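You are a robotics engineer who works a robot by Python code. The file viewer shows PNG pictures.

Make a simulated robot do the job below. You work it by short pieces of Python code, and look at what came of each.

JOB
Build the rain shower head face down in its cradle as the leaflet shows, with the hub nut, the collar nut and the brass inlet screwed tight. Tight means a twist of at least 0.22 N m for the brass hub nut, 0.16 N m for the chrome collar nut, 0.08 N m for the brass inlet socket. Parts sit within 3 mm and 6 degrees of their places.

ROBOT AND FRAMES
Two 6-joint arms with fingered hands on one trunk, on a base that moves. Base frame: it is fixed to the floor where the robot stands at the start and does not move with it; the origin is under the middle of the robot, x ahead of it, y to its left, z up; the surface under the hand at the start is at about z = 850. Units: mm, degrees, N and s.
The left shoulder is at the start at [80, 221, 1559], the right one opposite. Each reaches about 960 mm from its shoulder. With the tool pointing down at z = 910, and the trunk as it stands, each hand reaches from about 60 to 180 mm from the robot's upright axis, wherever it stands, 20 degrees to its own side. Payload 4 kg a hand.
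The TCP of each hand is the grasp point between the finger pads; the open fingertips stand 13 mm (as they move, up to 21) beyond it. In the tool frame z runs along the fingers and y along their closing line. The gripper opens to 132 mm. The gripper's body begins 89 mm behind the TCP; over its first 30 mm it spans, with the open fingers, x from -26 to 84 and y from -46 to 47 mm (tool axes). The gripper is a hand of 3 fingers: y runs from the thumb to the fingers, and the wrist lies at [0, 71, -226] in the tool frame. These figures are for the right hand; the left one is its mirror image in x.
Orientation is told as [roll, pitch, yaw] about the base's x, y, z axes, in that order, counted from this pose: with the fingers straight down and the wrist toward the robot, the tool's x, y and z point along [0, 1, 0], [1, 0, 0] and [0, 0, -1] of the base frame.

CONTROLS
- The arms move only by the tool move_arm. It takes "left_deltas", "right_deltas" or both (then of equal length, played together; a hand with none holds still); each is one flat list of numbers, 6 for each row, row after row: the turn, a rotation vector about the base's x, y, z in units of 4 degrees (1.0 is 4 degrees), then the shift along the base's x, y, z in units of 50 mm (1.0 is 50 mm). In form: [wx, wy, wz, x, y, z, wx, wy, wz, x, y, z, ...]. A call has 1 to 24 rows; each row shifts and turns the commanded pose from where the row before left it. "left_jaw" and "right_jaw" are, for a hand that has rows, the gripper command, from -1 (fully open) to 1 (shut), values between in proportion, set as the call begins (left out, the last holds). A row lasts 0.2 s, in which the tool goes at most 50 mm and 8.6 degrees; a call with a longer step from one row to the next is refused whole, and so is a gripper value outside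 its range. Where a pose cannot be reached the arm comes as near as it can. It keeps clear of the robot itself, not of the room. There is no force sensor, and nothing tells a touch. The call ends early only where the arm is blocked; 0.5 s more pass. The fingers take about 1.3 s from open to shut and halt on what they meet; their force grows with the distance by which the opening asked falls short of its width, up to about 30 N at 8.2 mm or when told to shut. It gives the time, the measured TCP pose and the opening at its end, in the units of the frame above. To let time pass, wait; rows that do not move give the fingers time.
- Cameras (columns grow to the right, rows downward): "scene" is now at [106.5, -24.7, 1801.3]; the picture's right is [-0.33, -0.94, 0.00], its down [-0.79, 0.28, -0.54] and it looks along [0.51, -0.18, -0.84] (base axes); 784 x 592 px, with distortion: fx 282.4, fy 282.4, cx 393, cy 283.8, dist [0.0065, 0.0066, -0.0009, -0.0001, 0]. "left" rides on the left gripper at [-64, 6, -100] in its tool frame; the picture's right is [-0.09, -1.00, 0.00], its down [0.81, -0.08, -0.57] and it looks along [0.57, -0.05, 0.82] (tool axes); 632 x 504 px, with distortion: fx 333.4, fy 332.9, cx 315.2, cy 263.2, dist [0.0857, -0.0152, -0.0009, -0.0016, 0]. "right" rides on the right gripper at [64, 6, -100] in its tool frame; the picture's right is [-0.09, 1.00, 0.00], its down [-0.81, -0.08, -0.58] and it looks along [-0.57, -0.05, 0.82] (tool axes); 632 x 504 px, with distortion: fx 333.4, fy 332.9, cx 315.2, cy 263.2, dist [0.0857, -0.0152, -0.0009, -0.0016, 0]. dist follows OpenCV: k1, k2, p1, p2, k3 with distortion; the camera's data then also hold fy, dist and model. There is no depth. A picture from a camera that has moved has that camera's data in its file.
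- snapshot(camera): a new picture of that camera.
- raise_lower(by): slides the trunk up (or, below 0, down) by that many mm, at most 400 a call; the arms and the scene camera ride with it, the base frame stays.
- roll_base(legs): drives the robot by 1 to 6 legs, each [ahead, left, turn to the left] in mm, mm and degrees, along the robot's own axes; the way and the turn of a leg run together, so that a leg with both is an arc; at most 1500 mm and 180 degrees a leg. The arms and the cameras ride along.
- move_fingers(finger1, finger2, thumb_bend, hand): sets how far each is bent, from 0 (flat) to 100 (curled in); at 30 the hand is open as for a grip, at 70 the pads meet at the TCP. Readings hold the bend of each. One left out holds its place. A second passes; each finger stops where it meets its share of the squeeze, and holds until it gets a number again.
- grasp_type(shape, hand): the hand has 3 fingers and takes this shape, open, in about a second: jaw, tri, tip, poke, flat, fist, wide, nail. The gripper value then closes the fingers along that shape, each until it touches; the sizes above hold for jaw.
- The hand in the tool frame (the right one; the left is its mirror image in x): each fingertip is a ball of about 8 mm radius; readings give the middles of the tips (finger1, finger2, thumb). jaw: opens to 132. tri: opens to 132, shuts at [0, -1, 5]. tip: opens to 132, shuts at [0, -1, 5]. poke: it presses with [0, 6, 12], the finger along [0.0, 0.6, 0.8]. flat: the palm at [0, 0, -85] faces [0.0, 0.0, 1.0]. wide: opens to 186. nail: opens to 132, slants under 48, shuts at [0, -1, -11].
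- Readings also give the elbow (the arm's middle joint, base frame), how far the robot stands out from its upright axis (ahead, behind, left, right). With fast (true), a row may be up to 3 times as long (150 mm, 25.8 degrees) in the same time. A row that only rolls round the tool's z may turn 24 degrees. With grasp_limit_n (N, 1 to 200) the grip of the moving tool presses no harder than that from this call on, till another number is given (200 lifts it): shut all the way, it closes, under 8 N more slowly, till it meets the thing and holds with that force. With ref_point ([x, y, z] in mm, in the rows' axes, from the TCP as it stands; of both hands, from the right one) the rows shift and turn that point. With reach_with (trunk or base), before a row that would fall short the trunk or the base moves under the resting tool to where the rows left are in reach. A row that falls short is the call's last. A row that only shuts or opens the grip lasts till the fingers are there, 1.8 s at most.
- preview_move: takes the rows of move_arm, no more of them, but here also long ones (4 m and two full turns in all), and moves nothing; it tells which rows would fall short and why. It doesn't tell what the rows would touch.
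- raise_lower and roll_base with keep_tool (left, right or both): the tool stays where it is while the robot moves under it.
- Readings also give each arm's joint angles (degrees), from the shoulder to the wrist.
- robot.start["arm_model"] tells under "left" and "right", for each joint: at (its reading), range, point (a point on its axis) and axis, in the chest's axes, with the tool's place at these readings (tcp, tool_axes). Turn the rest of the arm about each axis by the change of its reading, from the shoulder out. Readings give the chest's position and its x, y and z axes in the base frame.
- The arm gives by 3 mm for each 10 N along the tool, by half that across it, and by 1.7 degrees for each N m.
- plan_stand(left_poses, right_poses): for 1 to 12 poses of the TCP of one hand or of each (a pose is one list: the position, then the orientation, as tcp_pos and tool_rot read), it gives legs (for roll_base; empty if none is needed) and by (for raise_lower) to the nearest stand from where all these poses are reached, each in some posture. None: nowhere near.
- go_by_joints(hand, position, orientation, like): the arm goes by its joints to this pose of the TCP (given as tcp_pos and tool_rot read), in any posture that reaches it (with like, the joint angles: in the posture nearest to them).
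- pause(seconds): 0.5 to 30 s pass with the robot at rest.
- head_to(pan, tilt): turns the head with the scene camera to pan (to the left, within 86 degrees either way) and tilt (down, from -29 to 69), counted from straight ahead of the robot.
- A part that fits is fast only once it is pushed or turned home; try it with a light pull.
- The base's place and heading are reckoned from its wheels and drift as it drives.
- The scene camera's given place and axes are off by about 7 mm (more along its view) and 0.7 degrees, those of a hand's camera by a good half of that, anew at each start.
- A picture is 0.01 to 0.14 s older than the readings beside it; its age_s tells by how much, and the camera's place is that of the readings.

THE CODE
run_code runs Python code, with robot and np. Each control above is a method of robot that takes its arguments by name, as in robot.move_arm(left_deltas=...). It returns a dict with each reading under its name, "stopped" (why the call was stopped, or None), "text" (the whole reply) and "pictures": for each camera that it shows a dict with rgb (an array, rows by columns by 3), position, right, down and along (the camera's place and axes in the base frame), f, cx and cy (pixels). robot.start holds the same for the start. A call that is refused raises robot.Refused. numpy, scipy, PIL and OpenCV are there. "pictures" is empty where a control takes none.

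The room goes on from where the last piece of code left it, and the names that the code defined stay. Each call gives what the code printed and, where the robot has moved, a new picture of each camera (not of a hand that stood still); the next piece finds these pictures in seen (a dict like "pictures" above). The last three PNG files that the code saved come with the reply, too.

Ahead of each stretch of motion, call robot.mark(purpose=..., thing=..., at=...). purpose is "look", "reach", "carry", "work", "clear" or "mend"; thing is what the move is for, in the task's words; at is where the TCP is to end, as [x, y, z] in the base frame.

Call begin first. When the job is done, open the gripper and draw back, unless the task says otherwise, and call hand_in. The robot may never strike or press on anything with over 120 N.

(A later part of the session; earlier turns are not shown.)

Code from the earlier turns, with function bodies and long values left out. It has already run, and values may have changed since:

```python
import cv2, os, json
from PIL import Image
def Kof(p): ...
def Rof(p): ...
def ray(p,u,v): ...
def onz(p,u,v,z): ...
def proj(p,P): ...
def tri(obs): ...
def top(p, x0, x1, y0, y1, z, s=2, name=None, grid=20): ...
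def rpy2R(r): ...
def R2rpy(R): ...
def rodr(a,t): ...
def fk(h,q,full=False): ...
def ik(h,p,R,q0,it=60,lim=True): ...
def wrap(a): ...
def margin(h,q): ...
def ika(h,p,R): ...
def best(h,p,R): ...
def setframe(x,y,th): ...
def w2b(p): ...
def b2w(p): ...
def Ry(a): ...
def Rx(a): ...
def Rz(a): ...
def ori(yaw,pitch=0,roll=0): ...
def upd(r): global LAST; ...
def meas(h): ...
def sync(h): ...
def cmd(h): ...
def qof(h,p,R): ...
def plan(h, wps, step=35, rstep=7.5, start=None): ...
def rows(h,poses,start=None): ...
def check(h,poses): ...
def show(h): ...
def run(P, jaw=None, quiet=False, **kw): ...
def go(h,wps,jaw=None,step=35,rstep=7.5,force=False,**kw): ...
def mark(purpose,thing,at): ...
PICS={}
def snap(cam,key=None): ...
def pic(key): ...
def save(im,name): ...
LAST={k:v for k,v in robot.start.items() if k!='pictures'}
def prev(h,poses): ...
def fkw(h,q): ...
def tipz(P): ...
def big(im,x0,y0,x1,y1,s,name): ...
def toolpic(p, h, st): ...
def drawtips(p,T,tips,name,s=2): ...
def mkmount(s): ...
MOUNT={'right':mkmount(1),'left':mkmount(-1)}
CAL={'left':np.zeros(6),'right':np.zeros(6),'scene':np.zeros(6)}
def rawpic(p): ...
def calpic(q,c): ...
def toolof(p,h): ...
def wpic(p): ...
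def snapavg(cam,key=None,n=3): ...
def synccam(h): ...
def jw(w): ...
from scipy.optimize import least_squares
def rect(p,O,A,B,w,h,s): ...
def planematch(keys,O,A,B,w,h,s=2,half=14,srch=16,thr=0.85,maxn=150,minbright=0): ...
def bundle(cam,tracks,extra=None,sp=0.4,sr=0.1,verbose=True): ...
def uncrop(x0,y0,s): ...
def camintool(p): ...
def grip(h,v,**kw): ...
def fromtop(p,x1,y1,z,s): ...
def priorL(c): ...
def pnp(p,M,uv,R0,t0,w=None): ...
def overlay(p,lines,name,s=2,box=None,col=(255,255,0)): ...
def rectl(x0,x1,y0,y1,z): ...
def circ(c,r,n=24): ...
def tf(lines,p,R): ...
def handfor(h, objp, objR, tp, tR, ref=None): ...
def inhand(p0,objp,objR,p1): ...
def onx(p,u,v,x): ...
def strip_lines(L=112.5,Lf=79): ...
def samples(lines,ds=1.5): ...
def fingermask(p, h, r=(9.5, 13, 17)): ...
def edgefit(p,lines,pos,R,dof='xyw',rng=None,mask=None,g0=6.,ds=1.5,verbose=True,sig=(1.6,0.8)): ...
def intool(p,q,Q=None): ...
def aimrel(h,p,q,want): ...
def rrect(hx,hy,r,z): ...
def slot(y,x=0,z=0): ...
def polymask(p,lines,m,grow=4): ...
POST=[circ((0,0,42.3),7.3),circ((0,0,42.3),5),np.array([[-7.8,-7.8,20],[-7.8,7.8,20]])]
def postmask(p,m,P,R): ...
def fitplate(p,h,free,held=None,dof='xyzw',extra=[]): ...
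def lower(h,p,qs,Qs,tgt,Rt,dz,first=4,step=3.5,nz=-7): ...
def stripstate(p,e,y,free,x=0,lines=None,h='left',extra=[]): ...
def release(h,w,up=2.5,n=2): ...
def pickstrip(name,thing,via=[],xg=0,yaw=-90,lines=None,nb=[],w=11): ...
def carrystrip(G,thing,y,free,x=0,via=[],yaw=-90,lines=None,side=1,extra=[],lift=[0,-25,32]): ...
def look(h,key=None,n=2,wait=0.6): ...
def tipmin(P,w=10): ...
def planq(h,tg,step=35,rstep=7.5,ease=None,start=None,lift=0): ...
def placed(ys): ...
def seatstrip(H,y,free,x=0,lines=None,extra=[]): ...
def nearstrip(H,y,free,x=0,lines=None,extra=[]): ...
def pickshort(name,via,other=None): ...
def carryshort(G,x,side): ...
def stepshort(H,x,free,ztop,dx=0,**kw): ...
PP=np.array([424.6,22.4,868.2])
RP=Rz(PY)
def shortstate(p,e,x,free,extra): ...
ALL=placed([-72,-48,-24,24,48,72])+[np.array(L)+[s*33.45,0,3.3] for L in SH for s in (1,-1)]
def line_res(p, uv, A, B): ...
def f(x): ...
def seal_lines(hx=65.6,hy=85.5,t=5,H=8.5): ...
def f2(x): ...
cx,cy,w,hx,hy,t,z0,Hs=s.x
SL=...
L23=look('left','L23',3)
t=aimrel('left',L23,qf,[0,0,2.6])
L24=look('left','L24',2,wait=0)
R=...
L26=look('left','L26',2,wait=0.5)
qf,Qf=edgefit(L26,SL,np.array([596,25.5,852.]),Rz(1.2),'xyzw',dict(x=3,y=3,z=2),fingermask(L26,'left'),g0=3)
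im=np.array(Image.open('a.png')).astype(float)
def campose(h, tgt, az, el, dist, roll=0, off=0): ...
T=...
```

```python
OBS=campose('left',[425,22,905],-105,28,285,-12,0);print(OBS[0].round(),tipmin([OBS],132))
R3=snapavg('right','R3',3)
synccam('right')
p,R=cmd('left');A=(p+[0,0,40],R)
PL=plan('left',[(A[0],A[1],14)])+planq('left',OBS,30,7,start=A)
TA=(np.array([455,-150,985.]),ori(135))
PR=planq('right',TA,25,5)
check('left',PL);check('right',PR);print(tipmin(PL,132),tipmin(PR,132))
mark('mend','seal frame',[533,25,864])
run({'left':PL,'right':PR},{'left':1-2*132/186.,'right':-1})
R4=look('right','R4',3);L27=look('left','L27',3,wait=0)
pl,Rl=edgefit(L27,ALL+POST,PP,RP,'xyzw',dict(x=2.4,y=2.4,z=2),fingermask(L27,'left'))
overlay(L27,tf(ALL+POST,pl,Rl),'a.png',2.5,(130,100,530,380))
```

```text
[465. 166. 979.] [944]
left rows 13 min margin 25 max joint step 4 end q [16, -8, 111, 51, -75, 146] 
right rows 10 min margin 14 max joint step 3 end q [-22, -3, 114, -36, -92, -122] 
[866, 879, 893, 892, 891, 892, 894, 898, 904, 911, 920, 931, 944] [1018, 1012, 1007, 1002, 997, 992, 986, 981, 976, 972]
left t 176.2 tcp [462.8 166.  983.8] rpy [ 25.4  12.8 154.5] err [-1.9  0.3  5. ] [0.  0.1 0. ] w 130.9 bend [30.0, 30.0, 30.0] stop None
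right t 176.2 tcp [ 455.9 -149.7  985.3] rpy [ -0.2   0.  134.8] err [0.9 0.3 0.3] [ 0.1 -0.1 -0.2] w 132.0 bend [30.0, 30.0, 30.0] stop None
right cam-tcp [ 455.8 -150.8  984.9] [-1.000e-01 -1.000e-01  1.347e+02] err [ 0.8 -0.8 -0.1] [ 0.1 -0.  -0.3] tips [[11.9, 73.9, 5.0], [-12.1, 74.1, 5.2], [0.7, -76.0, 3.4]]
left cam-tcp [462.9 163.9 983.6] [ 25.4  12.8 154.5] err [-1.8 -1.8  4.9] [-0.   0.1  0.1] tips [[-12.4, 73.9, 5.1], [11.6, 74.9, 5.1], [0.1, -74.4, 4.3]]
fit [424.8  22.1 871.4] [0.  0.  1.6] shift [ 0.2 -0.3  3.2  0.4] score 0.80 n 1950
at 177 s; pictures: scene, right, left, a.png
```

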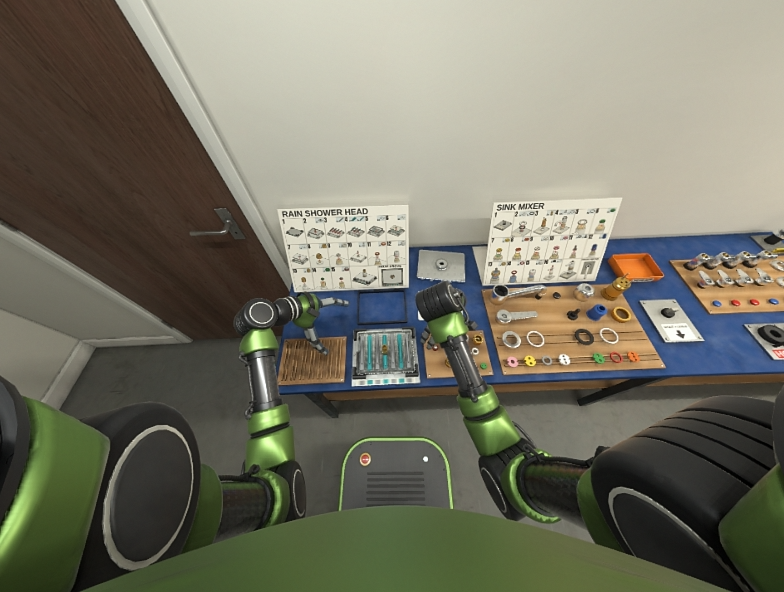

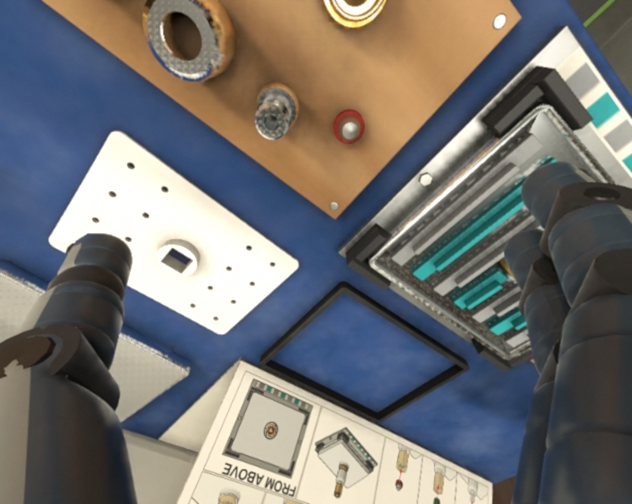

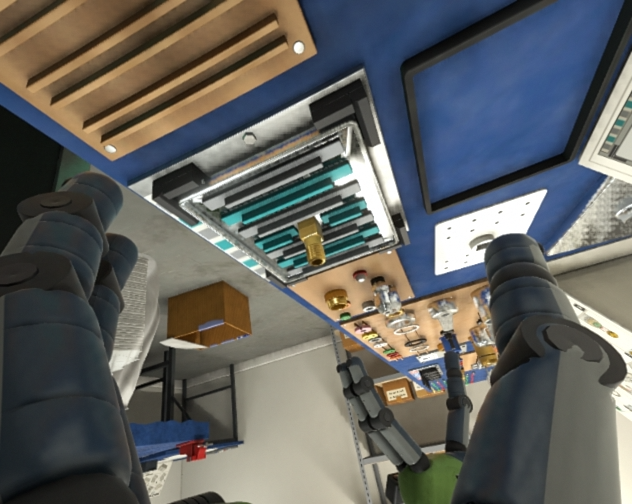

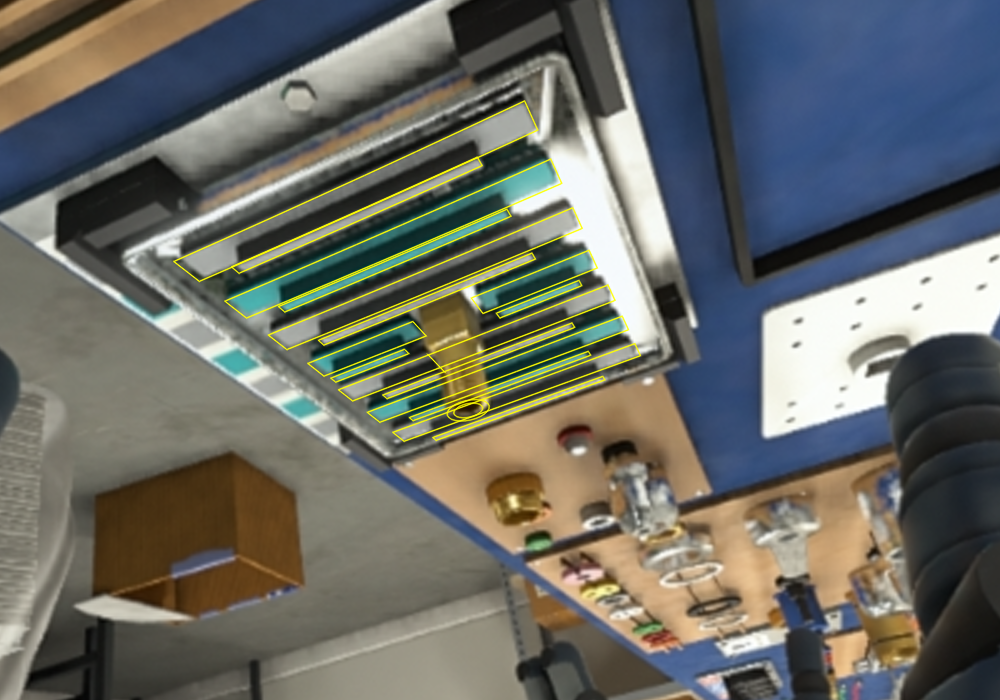

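```python
def blobs(p,z,x0,x1,y0,y1,s=3):
    im=top(p,x0,x1,y0,y1,z,s,None,0);g=cv2.cvtColor(im,cv2.COLOR_RGB2GRAY).astype(np.float32)
    bg=cv2.morphologyEx(g,cv2.MORPH_CLOSE,np.ones((8*s,8*s),np.uint8));d=(bg-g)/(bg+1)
    n,lab,st,cen=cv2.connectedComponentsWithStats(((d>0.22)&(bg>190)).astype(np.uint8));out=[]
    for i in range(1,n):
        w,h,A=st[i,2:5]
        if 2*s<w<7.5*s and 2*s<h<7.5*s and A>0.55*w*h:
            yy,xx=np.nonzero(lab==i);wt=d[yy,xx];r,c=(yy*wt).sum()/wt.sum(),(xx*wt).sum()/wt.sum();out.append((x1-r/s,y1-c/s,z))
    return np.array(out)
def holetracks(keys,z=854):
    B={k:blobs(pic(k),z,515,670,-280,-80) for k in keys};tr=[]
    for k in keys:
        for P in B[k]:
            for t in tr:
                if np.linalg.norm(t[0]-P)<9 and k not in t[1]: t[1][k]=tuple(proj(pic(k),P));break
            else: tr.append((P,{k:tuple(proj(pic(k),P))}))
    print({k:len(B[k]) for k in keys});return [t[1] for t in tr if len(t[1])>1]
trA=holetracks(['R0','R1']);trB=holetracks(['R4','R2','R3']);print(len(trA),len(trB))
def refine(k,u,v,r=5):
    g=cv2.cvtColor(PICS[k]['rgb'],cv2.COLOR_RGB2HSV)[...,1].astype(float);u=int(round(u));v=int(round(v))
    w=g[v-r:v+r+1,u-r:u+r+1];w=np.clip(np.percentile(w,90)*0.7-w,0,None);yy,xx=np.mgrid[-r:r+1,-r:r+1]
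    return (u+(w*xx).sum()/w.sum(),v+(w*yy).sum()/w.sum())
rv=[{'R0':refine('R0',19,214,8),'R1':refine('R1',470,32,8)},{'R0':refine('R0',222,323),'R1':refine('R1',319,185)},{'R2':refine('R2',376,141,7),'R3':refine('R3',372,126,7)}]
c,X=bundle('right',trA+trB+rv,sp=0.9,sr=0.15);print(X[len(trA):].round(1))
CAL['right']=c
R4=pic('R4');T=camintool(R4);print(T['position'])
drawtips(R4,T,R4['tips'],'a.png',2);save(np.array(Image.open('a.png'))[250:650],'a.png')
print(onz(R4,*refine('R4',334,205),857.5),onz(R4,*refine('R4',500,21,8),857.5))
L21=pic('L21');print(onz(L21,*refine('L21',545,119,7),857.5),onz(L21,*refine('L21',468,286),857.5))
```

```text
{'R0': 13, 'R1': 16}
{'R4': 14, 'R2': 8, 'R3': 9}
12 9
cal [-0.1   1.15  1.84  0.03  0.06 -0.23] sd [1.3  2.58 2.55 0.21 0.22 0.23] rms 0.15
  R0 14 [-0.11 -0.13 -0.02 -0.02  0.01 -0.03]
  R1 14 [-0.11  0.12  0.04 -0.    0.01  0.02]
  R2 9 [ 0.06  0.4  -0.05  0.06  0.   -0.04]
  R3 10 [-0.14 -0.08  0.19 -0.01  0.02  0.03]
  R4 7 [ 0.29 -0.21  0.   -0.01 -0.03 -0.03]
[[ 605.3 -143.8  860.4]
 [ 601.6 -214.6  859.7]
 [ 599.9 -238.3  859.9]
 [ 573.7 -213.   860. ]
 [ 572.6 -236.6  859.7]
 [ 546.2 -211.3  859.9]
 [ 544.9 -234.9  859.7]
 [ 628.9 -216.4  860.1]
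 [ 628.3 -239.8  859.2]
 [ 347.2 -302.7  859.8]
 [ 480.1 -304.2  860.3]
 [ 477.7 -300.4  871.3]]
[ 62.0134441    5.71876171 -99.1565689 ]
[ 481.94353399 -111.25765102  857.5       ] [ 347.32652253 -112.41980192  857.5       ]
[ 480.88178445 -109.72938683  857.5       ] [ 349.35953283 -112.61856108  857.5       ]
at 177 s; pictures: a.png
```

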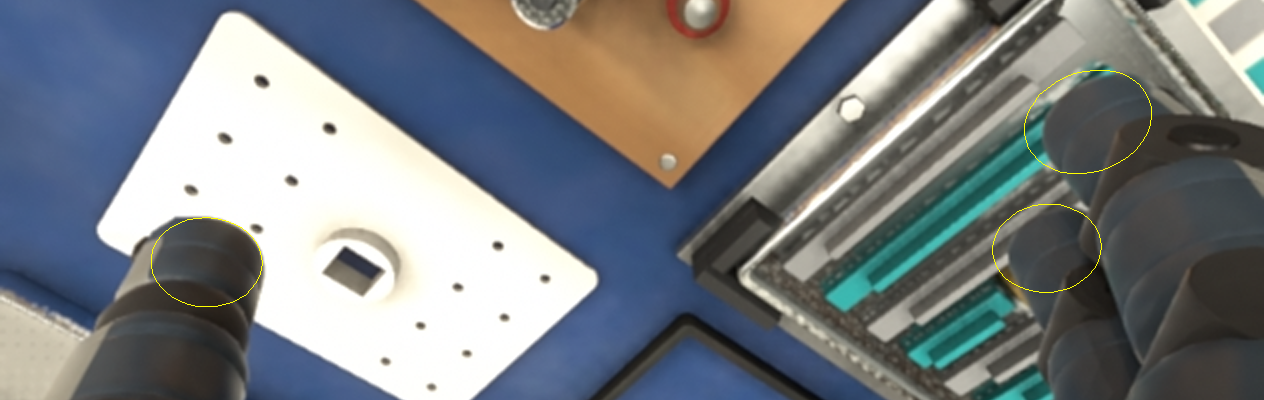

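```python
gam=lambda im:np.clip(255*(im/255.)**0.55,0,255).astype(np.uint8)
Lm=gam(PICS['L3']['rgb'])[:,::-1];Rm=gam(PICS['R2']['rgb'])
def z4(im,b): return cv2.resize(np.ascontiguousarray(im[b[1]:b[3],b[0]:b[2]]),None,fx=4,fy=4,interpolation=cv2.INTER_CUBIC)
save(np.vstack([np.hstack([z4(i,(0,220,150,400)),z4(i,(482,150,632,330))]) for i in (Lm,Rm)]),'a.png')
```

```text
at 177 s; pictures: a.png
```

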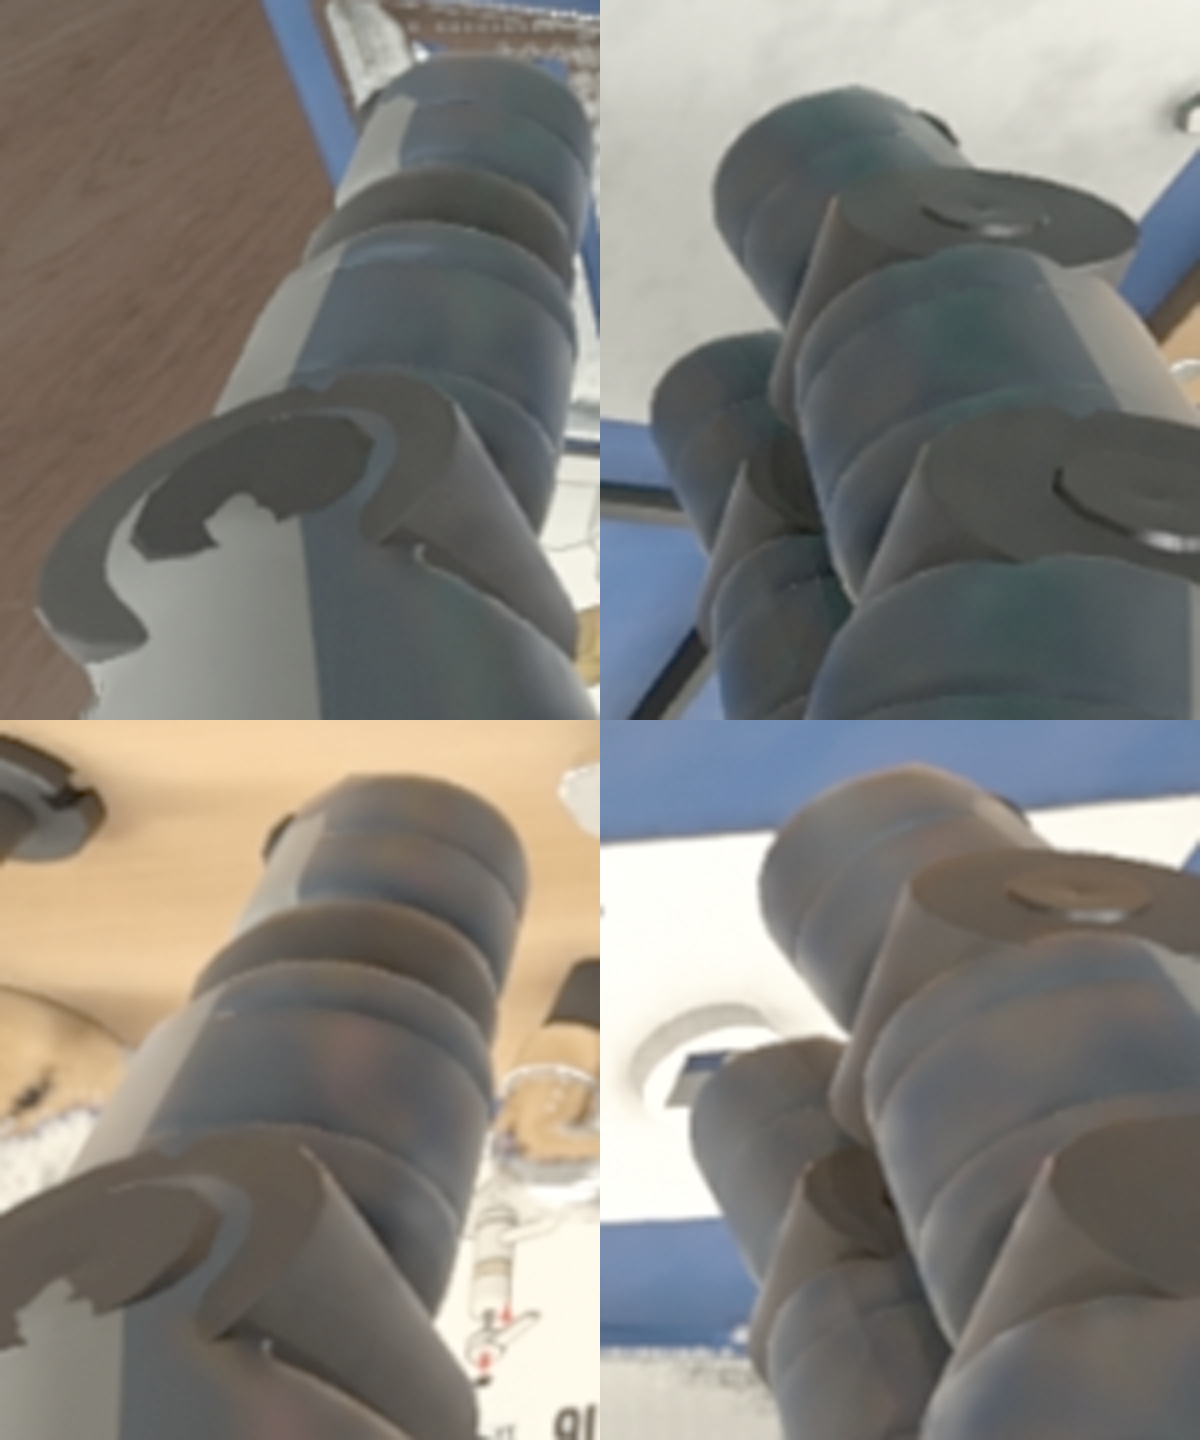

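```python
TL=camintool(pic('L3'));ua=uncrop(0,220,4);ub=uncrop(482,150,4)
lm=[(ua(247,494),ua(62,559),-13),(ua(419,548),ua(267,625),-8),(ua(378,541),ua(213,618),-12),(ua(590,150),ua(527,160),-1),(ua(425,57),ua(352,56),-6),
    (ub(253,88),ub(318,45),-18),(ub(114,195),ub(159,165),-13),(ub(390,210),ub(480,172),-22),(ub(234,198),ub(310,160),-21),(ub(50,415),ub(91,410),11),(ub(321,450),ub(452,450),-23),(ub(145,462),ub(205,455),3)]
LM3=np.array([onx(TL,631-l[0],l[1],x)*[-1,1,1] for l,r,x in lm]);LMuv=np.array([r for l,r,x in lm]);print(LM3.round(1))
TR0=dict(PICS['R2']);TR0['position']=MOUNT['right'][0];TR0['right'],TR0['down'],TR0['along']=MOUNT['right'][1]
def handres(c): return ((proj(calpic(TR0,c),LM3)-LMuv)/2.0).ravel()
s=least_squares(lambda c:np.r_[handres(c),c[3:]/0.3],np.zeros(6));print(s.x.round(2),(s.fun[:24]*2).round(1))
c,X=bundle('right',trA+trB+rv[:2],handres,sp=0.9,sr=0.15);print(X[len(trA):].round(1)[:4],(handres(c)*2).round(1))
CAL['right']=c;R4=pic('R4');print(camintool(R4)['position'],TL['position'])
print(onz(R4,*refine('R4',334,205),857.5),onz(R4,*refine('R4',500,21,8),857.5))
q,Q=edgefit(R4,SL[:2],qf,Qf,'xyzw',dict(x=3,y=3,z=4),fingermask(R4,'right'),g0=3)
pl,Rl=edgefit(R4,ALL,PP,RP,'xyzw',dict(x=3,y=3,z=4),fingermask(R4,'right'))
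overlay(R4,tf(SL[:2],q,Q)+tf(ALL,pl,Rl),'a.png',3,(240,100,600,430))
```

```text
[[ 13.  -54.4 -51.8]
 [  8.  -47.4 -52. ]
 [ 12.  -46.2 -54.9]
 [  1.  -62.3  -0.4]
 [  6.  -80.3  10.2]
 [ 18.   75.6   6.7]
 [ 13.   63.3  -0.1]
 [ 22.   66.7 -23.2]
 [ 21.   60.9 -17.8]
 [-11.   65.2   3.5]
 [ 23.   48.5 -48.3]
 [ -3.   62.9 -14.9]]
[ 0.45  0.43  6.13  0.11  0.13 -0.28] [ 0.6  0.5  1.1 -1.7 -0.4 -0.7 -1.9 -0.  -2.2  1.3 -0.9  1.   1.4  0.6
  2.8  0.4 -0.1  1.1  0.  -0.4 -1.2 -1.2 -0.5  0.9]
cal [ 0.49  0.56  6.1   0.01  0.16 -0.29] sd [0.38 0.29 0.16 0.18 0.17 0.12] rms 0.31
  R0 14 [-0.09  0.   -0.35  0.    0.01 -0.04]
  R1 14 [-0.2  -0.14  0.26 -0.04  0.01  0.03]
  R2 8 [ 0.09  0.06 -0.18  0.01 -0.01 -0.02]
  R3 9 [-0.1  -0.34  0.04 -0.05  0.    0.04]
  R4 7 [-0.21  0.23  0.04  0.02  0.02  0.01]
[[ 609.6 -142.4  854.6]
 [ 605.4 -213.9  854.3]
 [ 603.6 -237.8  854.7]
 [ 577.3 -212.2  854.6]] [ 0.8  0.4  1.1 -1.8 -0.3 -0.8 -1.7  0.2 -1.9  1.6 -0.9  1.2  1.4  0.8
  2.7  0.4 -0.1  1.1  0.1 -0.2 -1.2 -1.4 -0.4  1.1]
[ 60.00216335   6.12221536 -95.33588145] [ -65.20685318    4.79898773 -102.70337012]
[ 482.02013021 -111.21653237  857.5       ] [ 349.70617149 -112.12901565  857.5       ]
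fit [594.5  25.2 856. ] [0.  0.  0.5] shift [-1.6 -0.7  3.6 -0.6] score 0.83 n 774
fit [426.9  22.7 869.1] [0.  0.  0.5] shift [ 2.3  0.3  0.9 -0.6] score 0.68 n 1191
at 177 s; pictures: a.png
```

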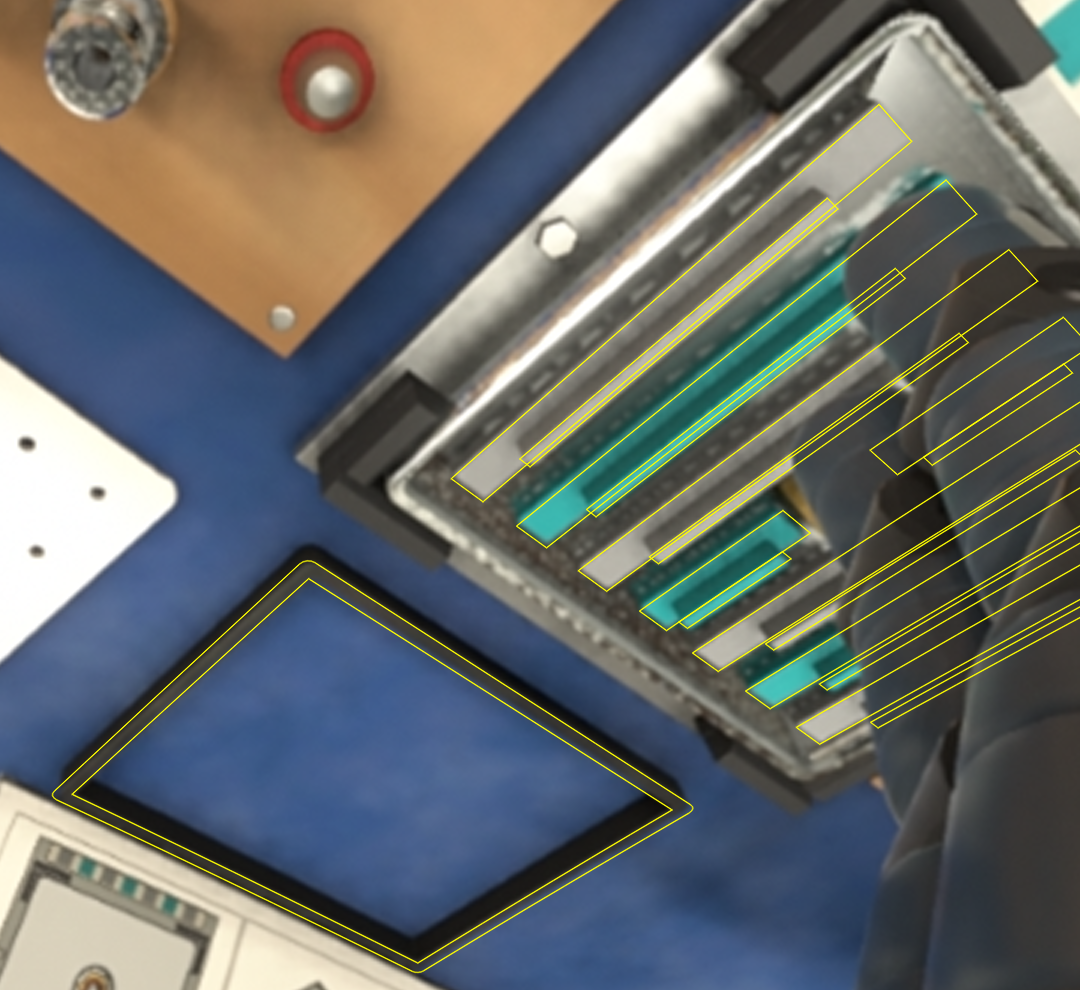

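```python
SEAL=np.array([596,25.7,852.]);RS=Rz(1.1)
wall=SEAL+RS@[-62.4,0,0];Rg=ori(181.1,3)
mark('reach','seal frame',wall+[0,0,12.5])
go('right',[([515,-30,935],ori(170,2),30,7),(wall+[2,-5,50],Rg,25),(wall+[1,0,28],None,10)],jaw=jw(12))
R5=look('right','R5',3)
SLr=seal_lines(hx,hy,t_ if False else 5.4,8.2)
SLr=SLr+[np.array([[-59.7,80.2,0],[59.7,80.2,0]]),np.array([[59.7,-80.2,0],[59.7,80.2,0]])]
qf,Qf=edgefit(R5,SLr,SEAL,RS,'xyzw',dict(x=3,y=3,z=3),fingermask(R5,'right'),g0=3)
print(intool(R5,qf+Qf@[-62.4,0,0]))
overlay(R5,tf(SLr,qf,Qf),'a.png',2,(0,0,632,400))
```

```text
right t 180.5 tcp [535.8  27.2 880.1] rpy [   0.    -3.1 -178.9] err [1.2 2.7 0.1] [-0.1  0.1  0. ] w 12.5 bend [66.0, 66.0, 66.0] stop None
right cam-tcp [535.3  25.  878.9] [   0.    -3.1 -178.8] err [ 0.7  0.5 -1.1] [-0.1  0.1  0.1] tips [[12.1, 13.5, 7.1], [-12.2, 14.1, 5.6], [-0.2, -14.1, 4.1]]
fit [593.3  27.5 853.6] [0.  0.  0.6] shift [-2.7  1.8  1.6 -0.5] score 0.74 n 387
[-1.99338024  3.02462371 25.47161799]
at 181 s; pictures: scene, right, a.png
```

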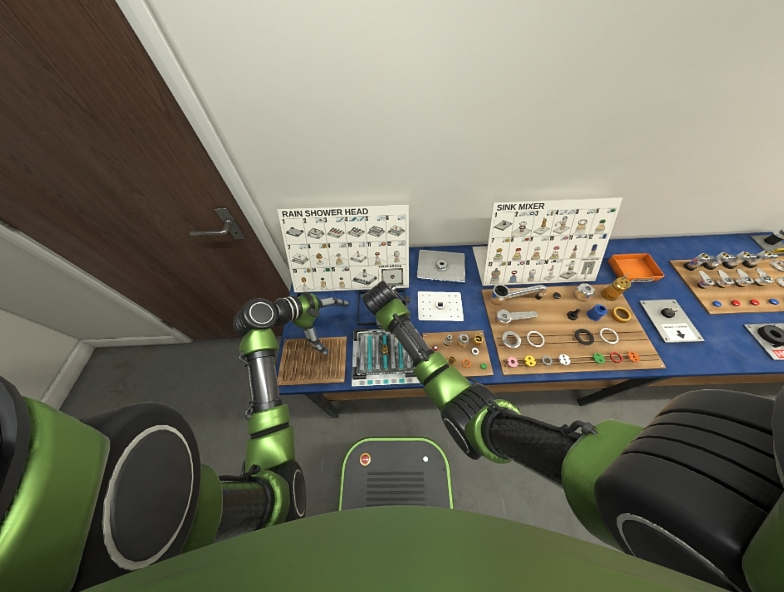

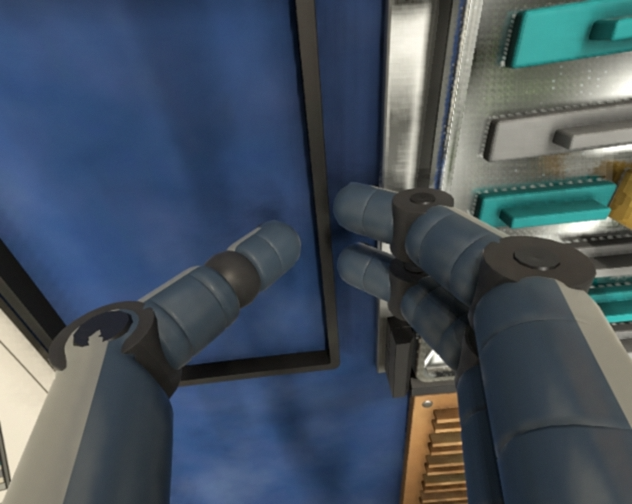

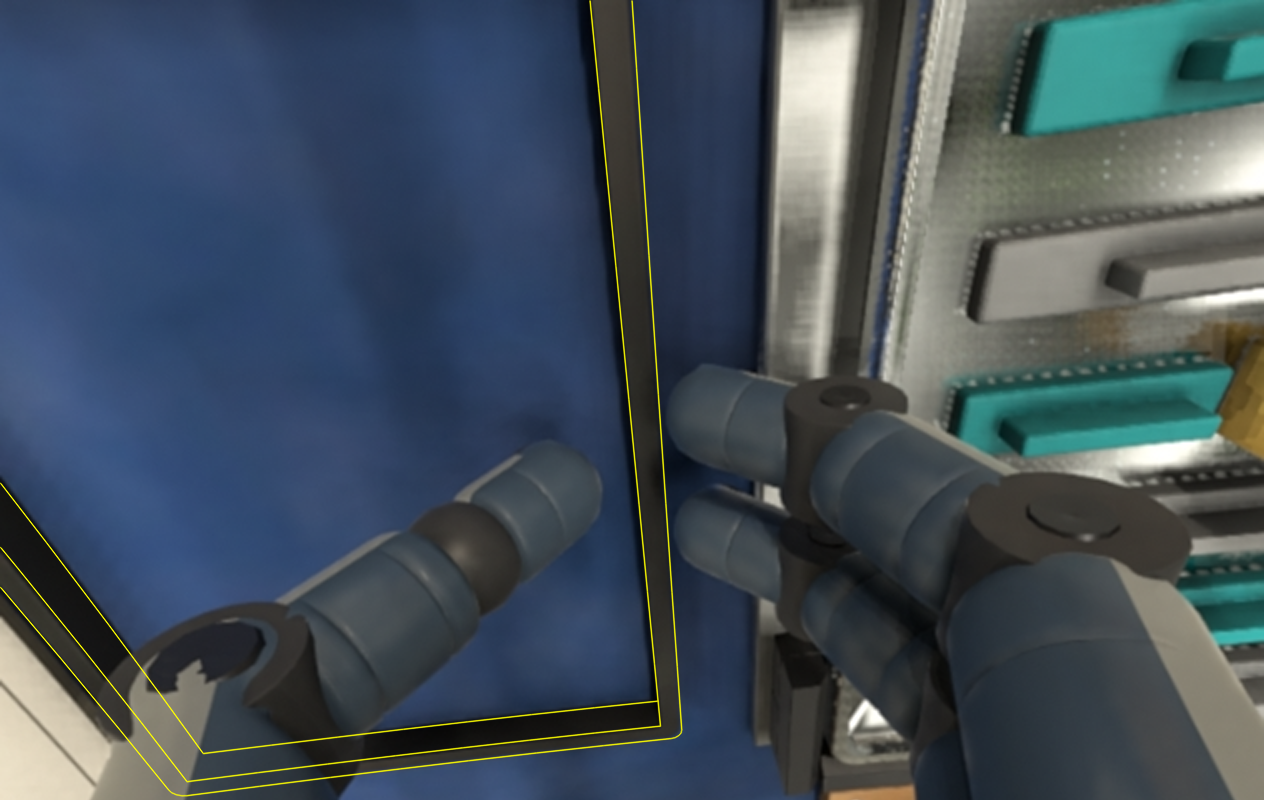

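```python
t_=aimrel('right',R5,qf+Qf@[-62.4,0,0],[0,-0.2,10.8]);p,R=cmd('right');R=Rz(-0.5)@R
go('right',[(np.r_[t_[:2],p[2]-5],R,4),(t_,None,4)])
run({'right':[cmd('right')]},{'right':1},grasp_limit_n=20)
R6=look('right','R6',2,wait=0)
qf,Qf=edgefit(R6,SLr,qf,Qf,'xyzw',dict(x=1.8,y=1.8,z=2),fingermask(R6,'right'),g0=3)
print(intool(R6,qf+Qf@[-62.4,0,0]))
L28=snapavg('left','L28')
overlay(R6,tf(SLr,qf,Qf),'a.png',3,(200,100,460,400));big(L28['rgb'],340,40,520,220,5,'b.png')
```

```text
right t 182.4 tcp [532.4  28.2 865.2] rpy [   0.    -3.1 -179.5] err [ 1.9  1.8 -0.3] [-0.1  0.1 -0.1] w 12.3 bend [67.0, 66.0, 66.0] stop None
right t 183.5 tcp [532.4  27.5 864. ] rpy [ 1.000e-01 -3.100e+00 -1.794e+02] err [ 1.9  1.1 -1.5] [-0.2  0.1  0. ] w 1.9 bend [70.0, 70.0, 69.0] stop None
right cam-tcp [532.1  28.2 864.2] [   0.    -3.2 -179.5] err [ 1.5  1.8 -1.3] [-0.1  0.2 -0.1] tips [[11.9, 6.8, 4.4], [-11.8, 7.8, 5.6], [-0.2, -8.8, 3.3]]
fit [594.   28.5 853.5] [0.  0.  0.6] shift [ 0.7  1.  -0.1 -0. ] score 0.72 n 303
[ 0.32610558 -0.11524501 10.66537425]
at 184 s; pictures: scene, right, a.png, b.png
```

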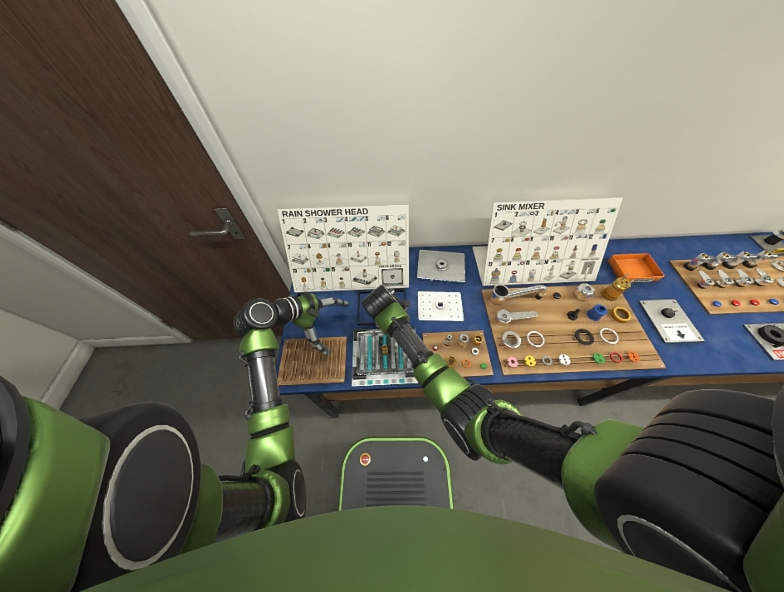

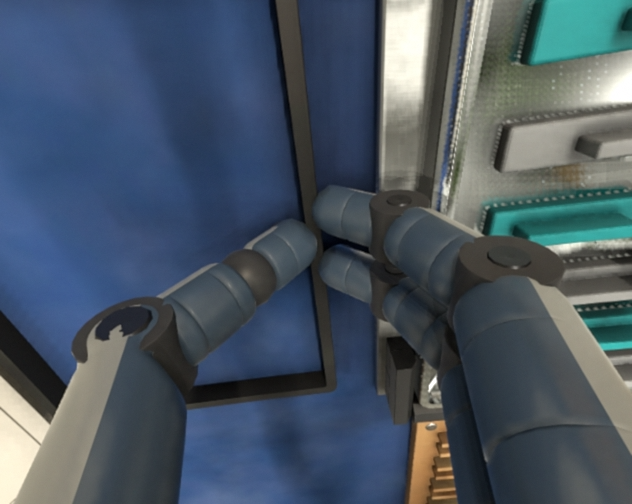

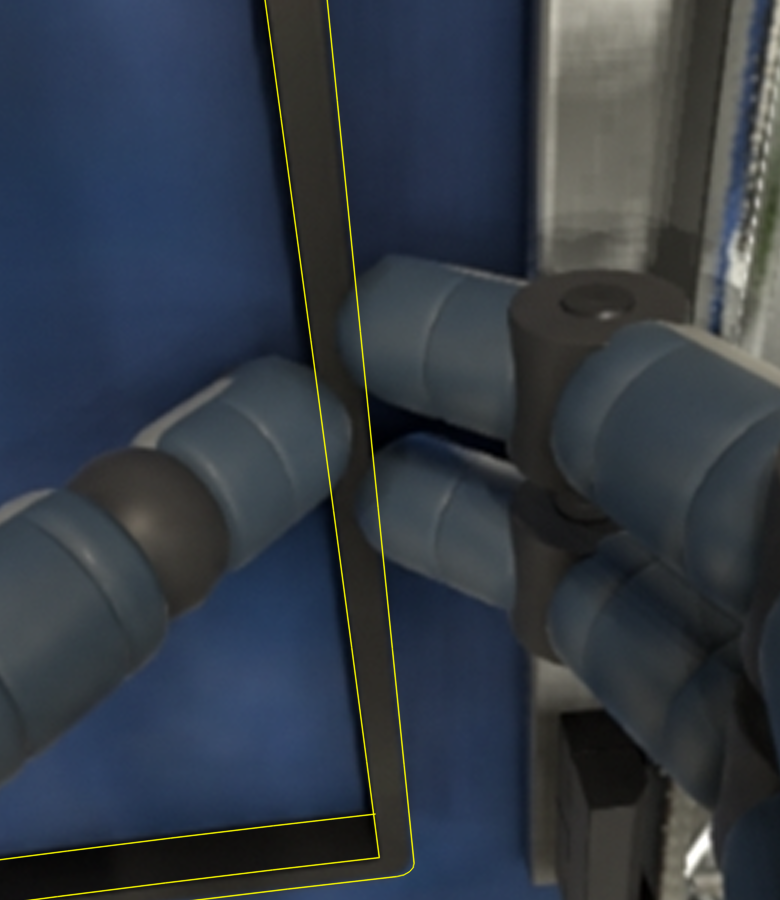

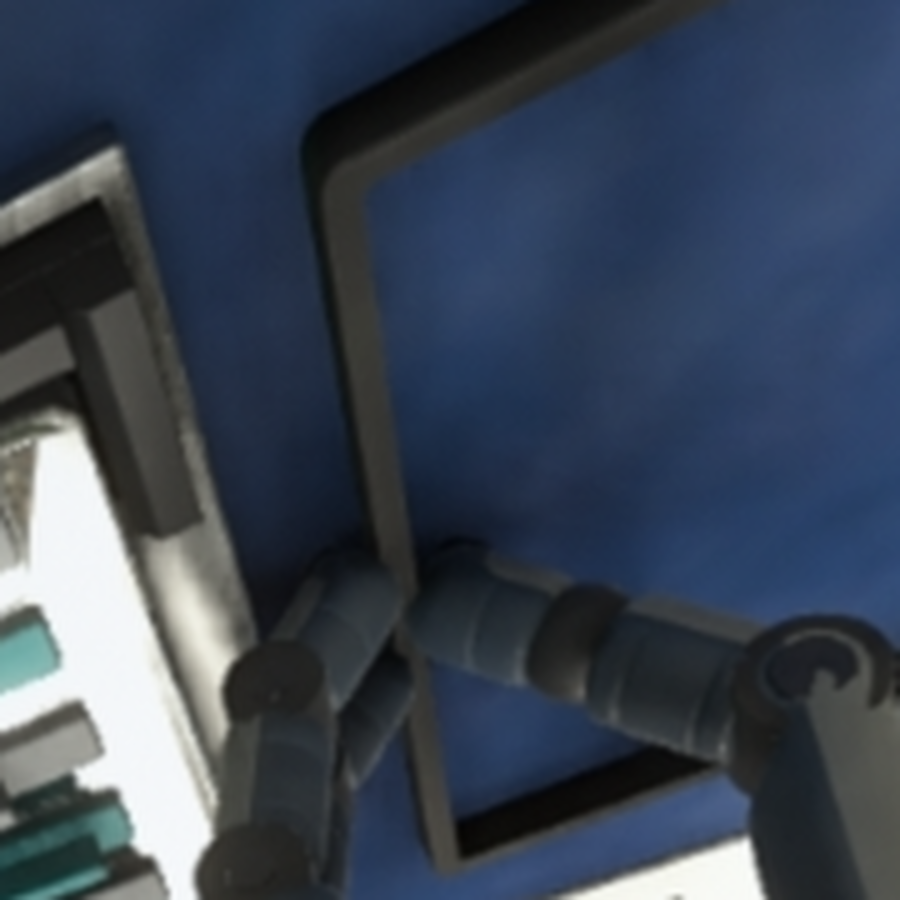

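```python
mark('carry','seal frame',slot(0,-62,18))
p,R=cmd('right');go('right',[(p+[0,0,6],None,3),(p+[0,0,24],None,6)])
R7=look('right','R7',2);L29=snapavg('left','L29')
e=inhand(R6,qf,Qf,R7)
overlay(R7,tf(SLr,*e),'a.png',1.5,(0,0,500,450));overlay(L29,tf(SLr[:2],*e),'b.png',3,(340,0,632,300))
```

```text
right t 184.9 tcp [530.9  28.6 890. ] rpy [   0.    -3.1 -179.4] err [0.3 2.2 0.5] [-0.1  0.1  0. ] w 1.9 bend [70.0, 70.0, 69.0] stop None
right cam-tcp [530.6  27.2 888.6] [ 1.000e-01 -3.200e+00 -1.795e+02] err [ 0.1  0.8 -1. ] [-0.2  0.2 -0.1] tips [[11.9, 6.8, 4.4], [-11.8, 7.0, 5.4], [-0.2, -8.8, 3.3]]
at 186 s; pictures: scene, right, a.png, b.png
```

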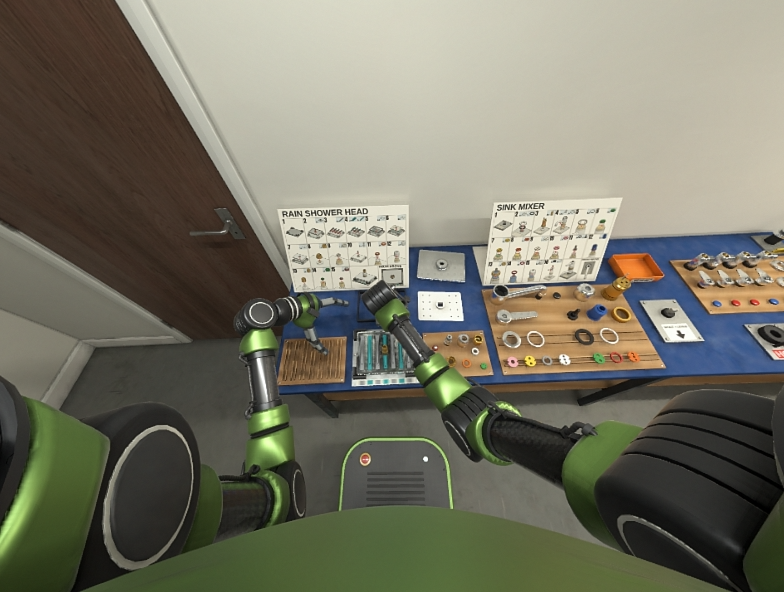

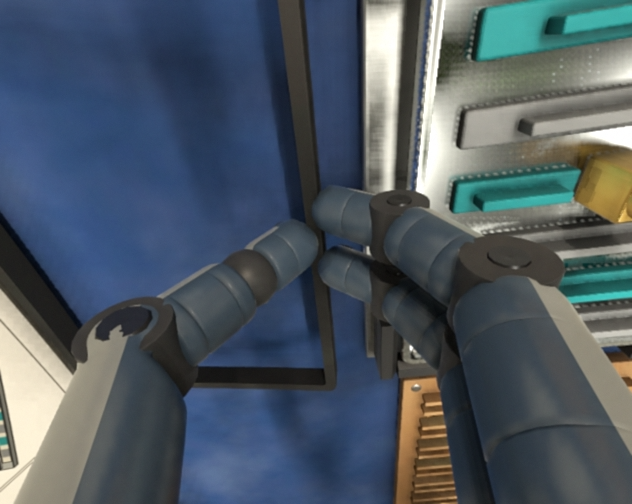

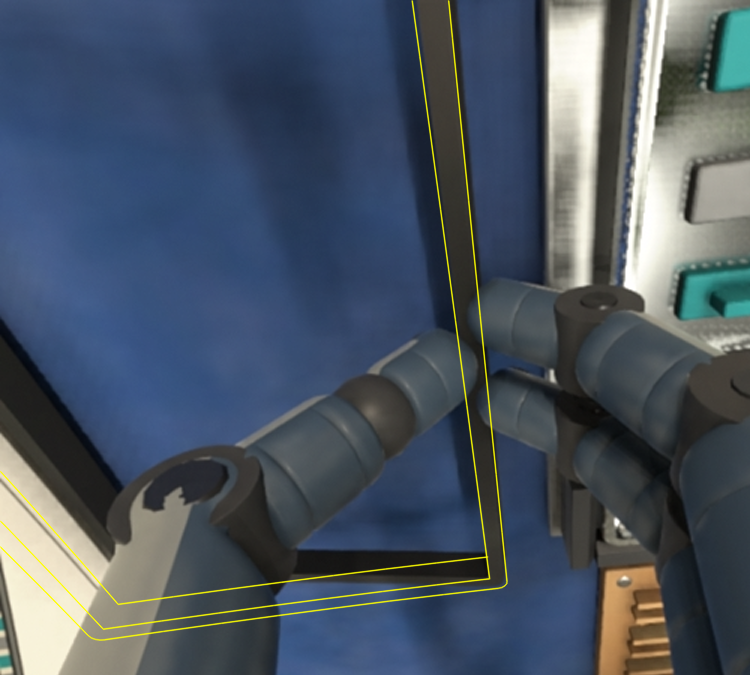

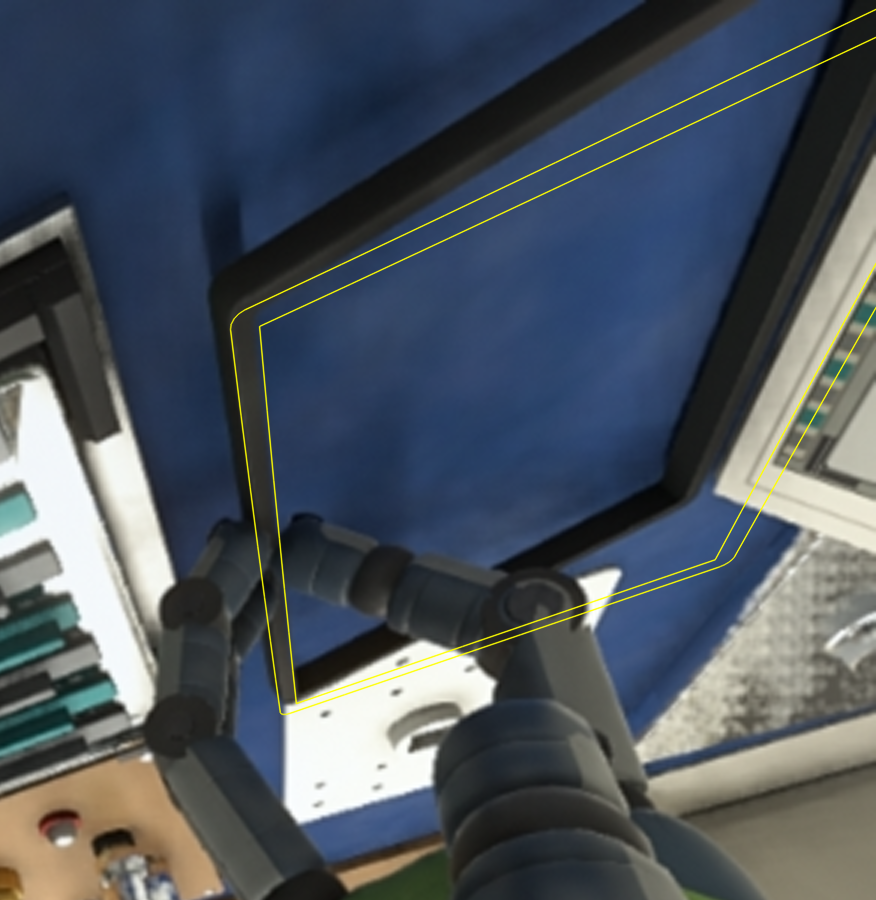

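```python
SL2=[rrect(65.1,85.6,3,8.2),rectl(-59.7,59.7,-80.2,80.2,8.2)]
SLo=SL2+[np.array([[-65.1,85.6,0],[65.1,85.6,0]]),np.array([[59.7,-80.2,0],[59.7,80.2,0]]),np.array([[-59.7,-80.2,0],[59.7,-80.2,0]])]
def tilted(q,Q,a):
    h=q+Q@[-62.4,0,8.2];Q2=Q@Ry(a);return h-Q2@[-62.4,0,8.2],Q2
p,R=cmd('right');go('right',[(p+[-2,0,14],None,4)],jaw=1,grasp_limit_n=30)
R8=look('right','R8',2);L30=snapavg('left','L30')
e=inhand(R6,qf,Qf,R8)
best=None
for a in (8,12,16,19):
    q,Q=edgefit(R8,SLr,*tilted(*e,a),'xyzp',dict(p=2),fingermask(R8,'right'),g0=3)
overlay(R8,tf(SLr,q,Q),'a.png',1.5,(0,0,500,450));overlay(L30,tf(SL2,q,Q),'b.png',3,(340,0,632,300))
```

```text
right t 186.8 tcp [528.1  26.3 903.3] rpy [   0.    -3.1 -179.4] err [-0.5 -0.1 -0.2] [-0.1  0.1  0. ] w 0.7 bend [74.0, 74.0, 79.0] stop None
right cam-tcp [528.6  27.5 902.7] [ 1.000e-01 -3.300e+00 -1.796e+02] err [ 0.   1.1 -0.8] [-0.2  0.3 -0.2] tips [[11.9, 1.8, 1.7], [-12.4, 0.7, 1.6], [-0.9, 1.0, -2.0]]
fit [590.5  26.9 882.7] [-0.1  7.5  0.5] shift [ 1.8 -0.7 -0.7 -0.5] score 0.51 n 318
fit [592.5  26.4 862.4] [-0.1  2.2  0.5] shift [  5.1  -1.2 -16.8  -9.8] score 0.59 n 342
fit [589.2  30.6 867.9] [-0.1 11.9  0.4] shift [ 3.4  3.1 -7.2 -4.2] score 0.54 n 366
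fit [584.7  27.2 871.9] [-0.1 21.6  0.5] shift [ 0.3 -0.4 -0.3  2.6] score 0.40 n 385
at 187 s; pictures: scene, right, a.png, b.png
```

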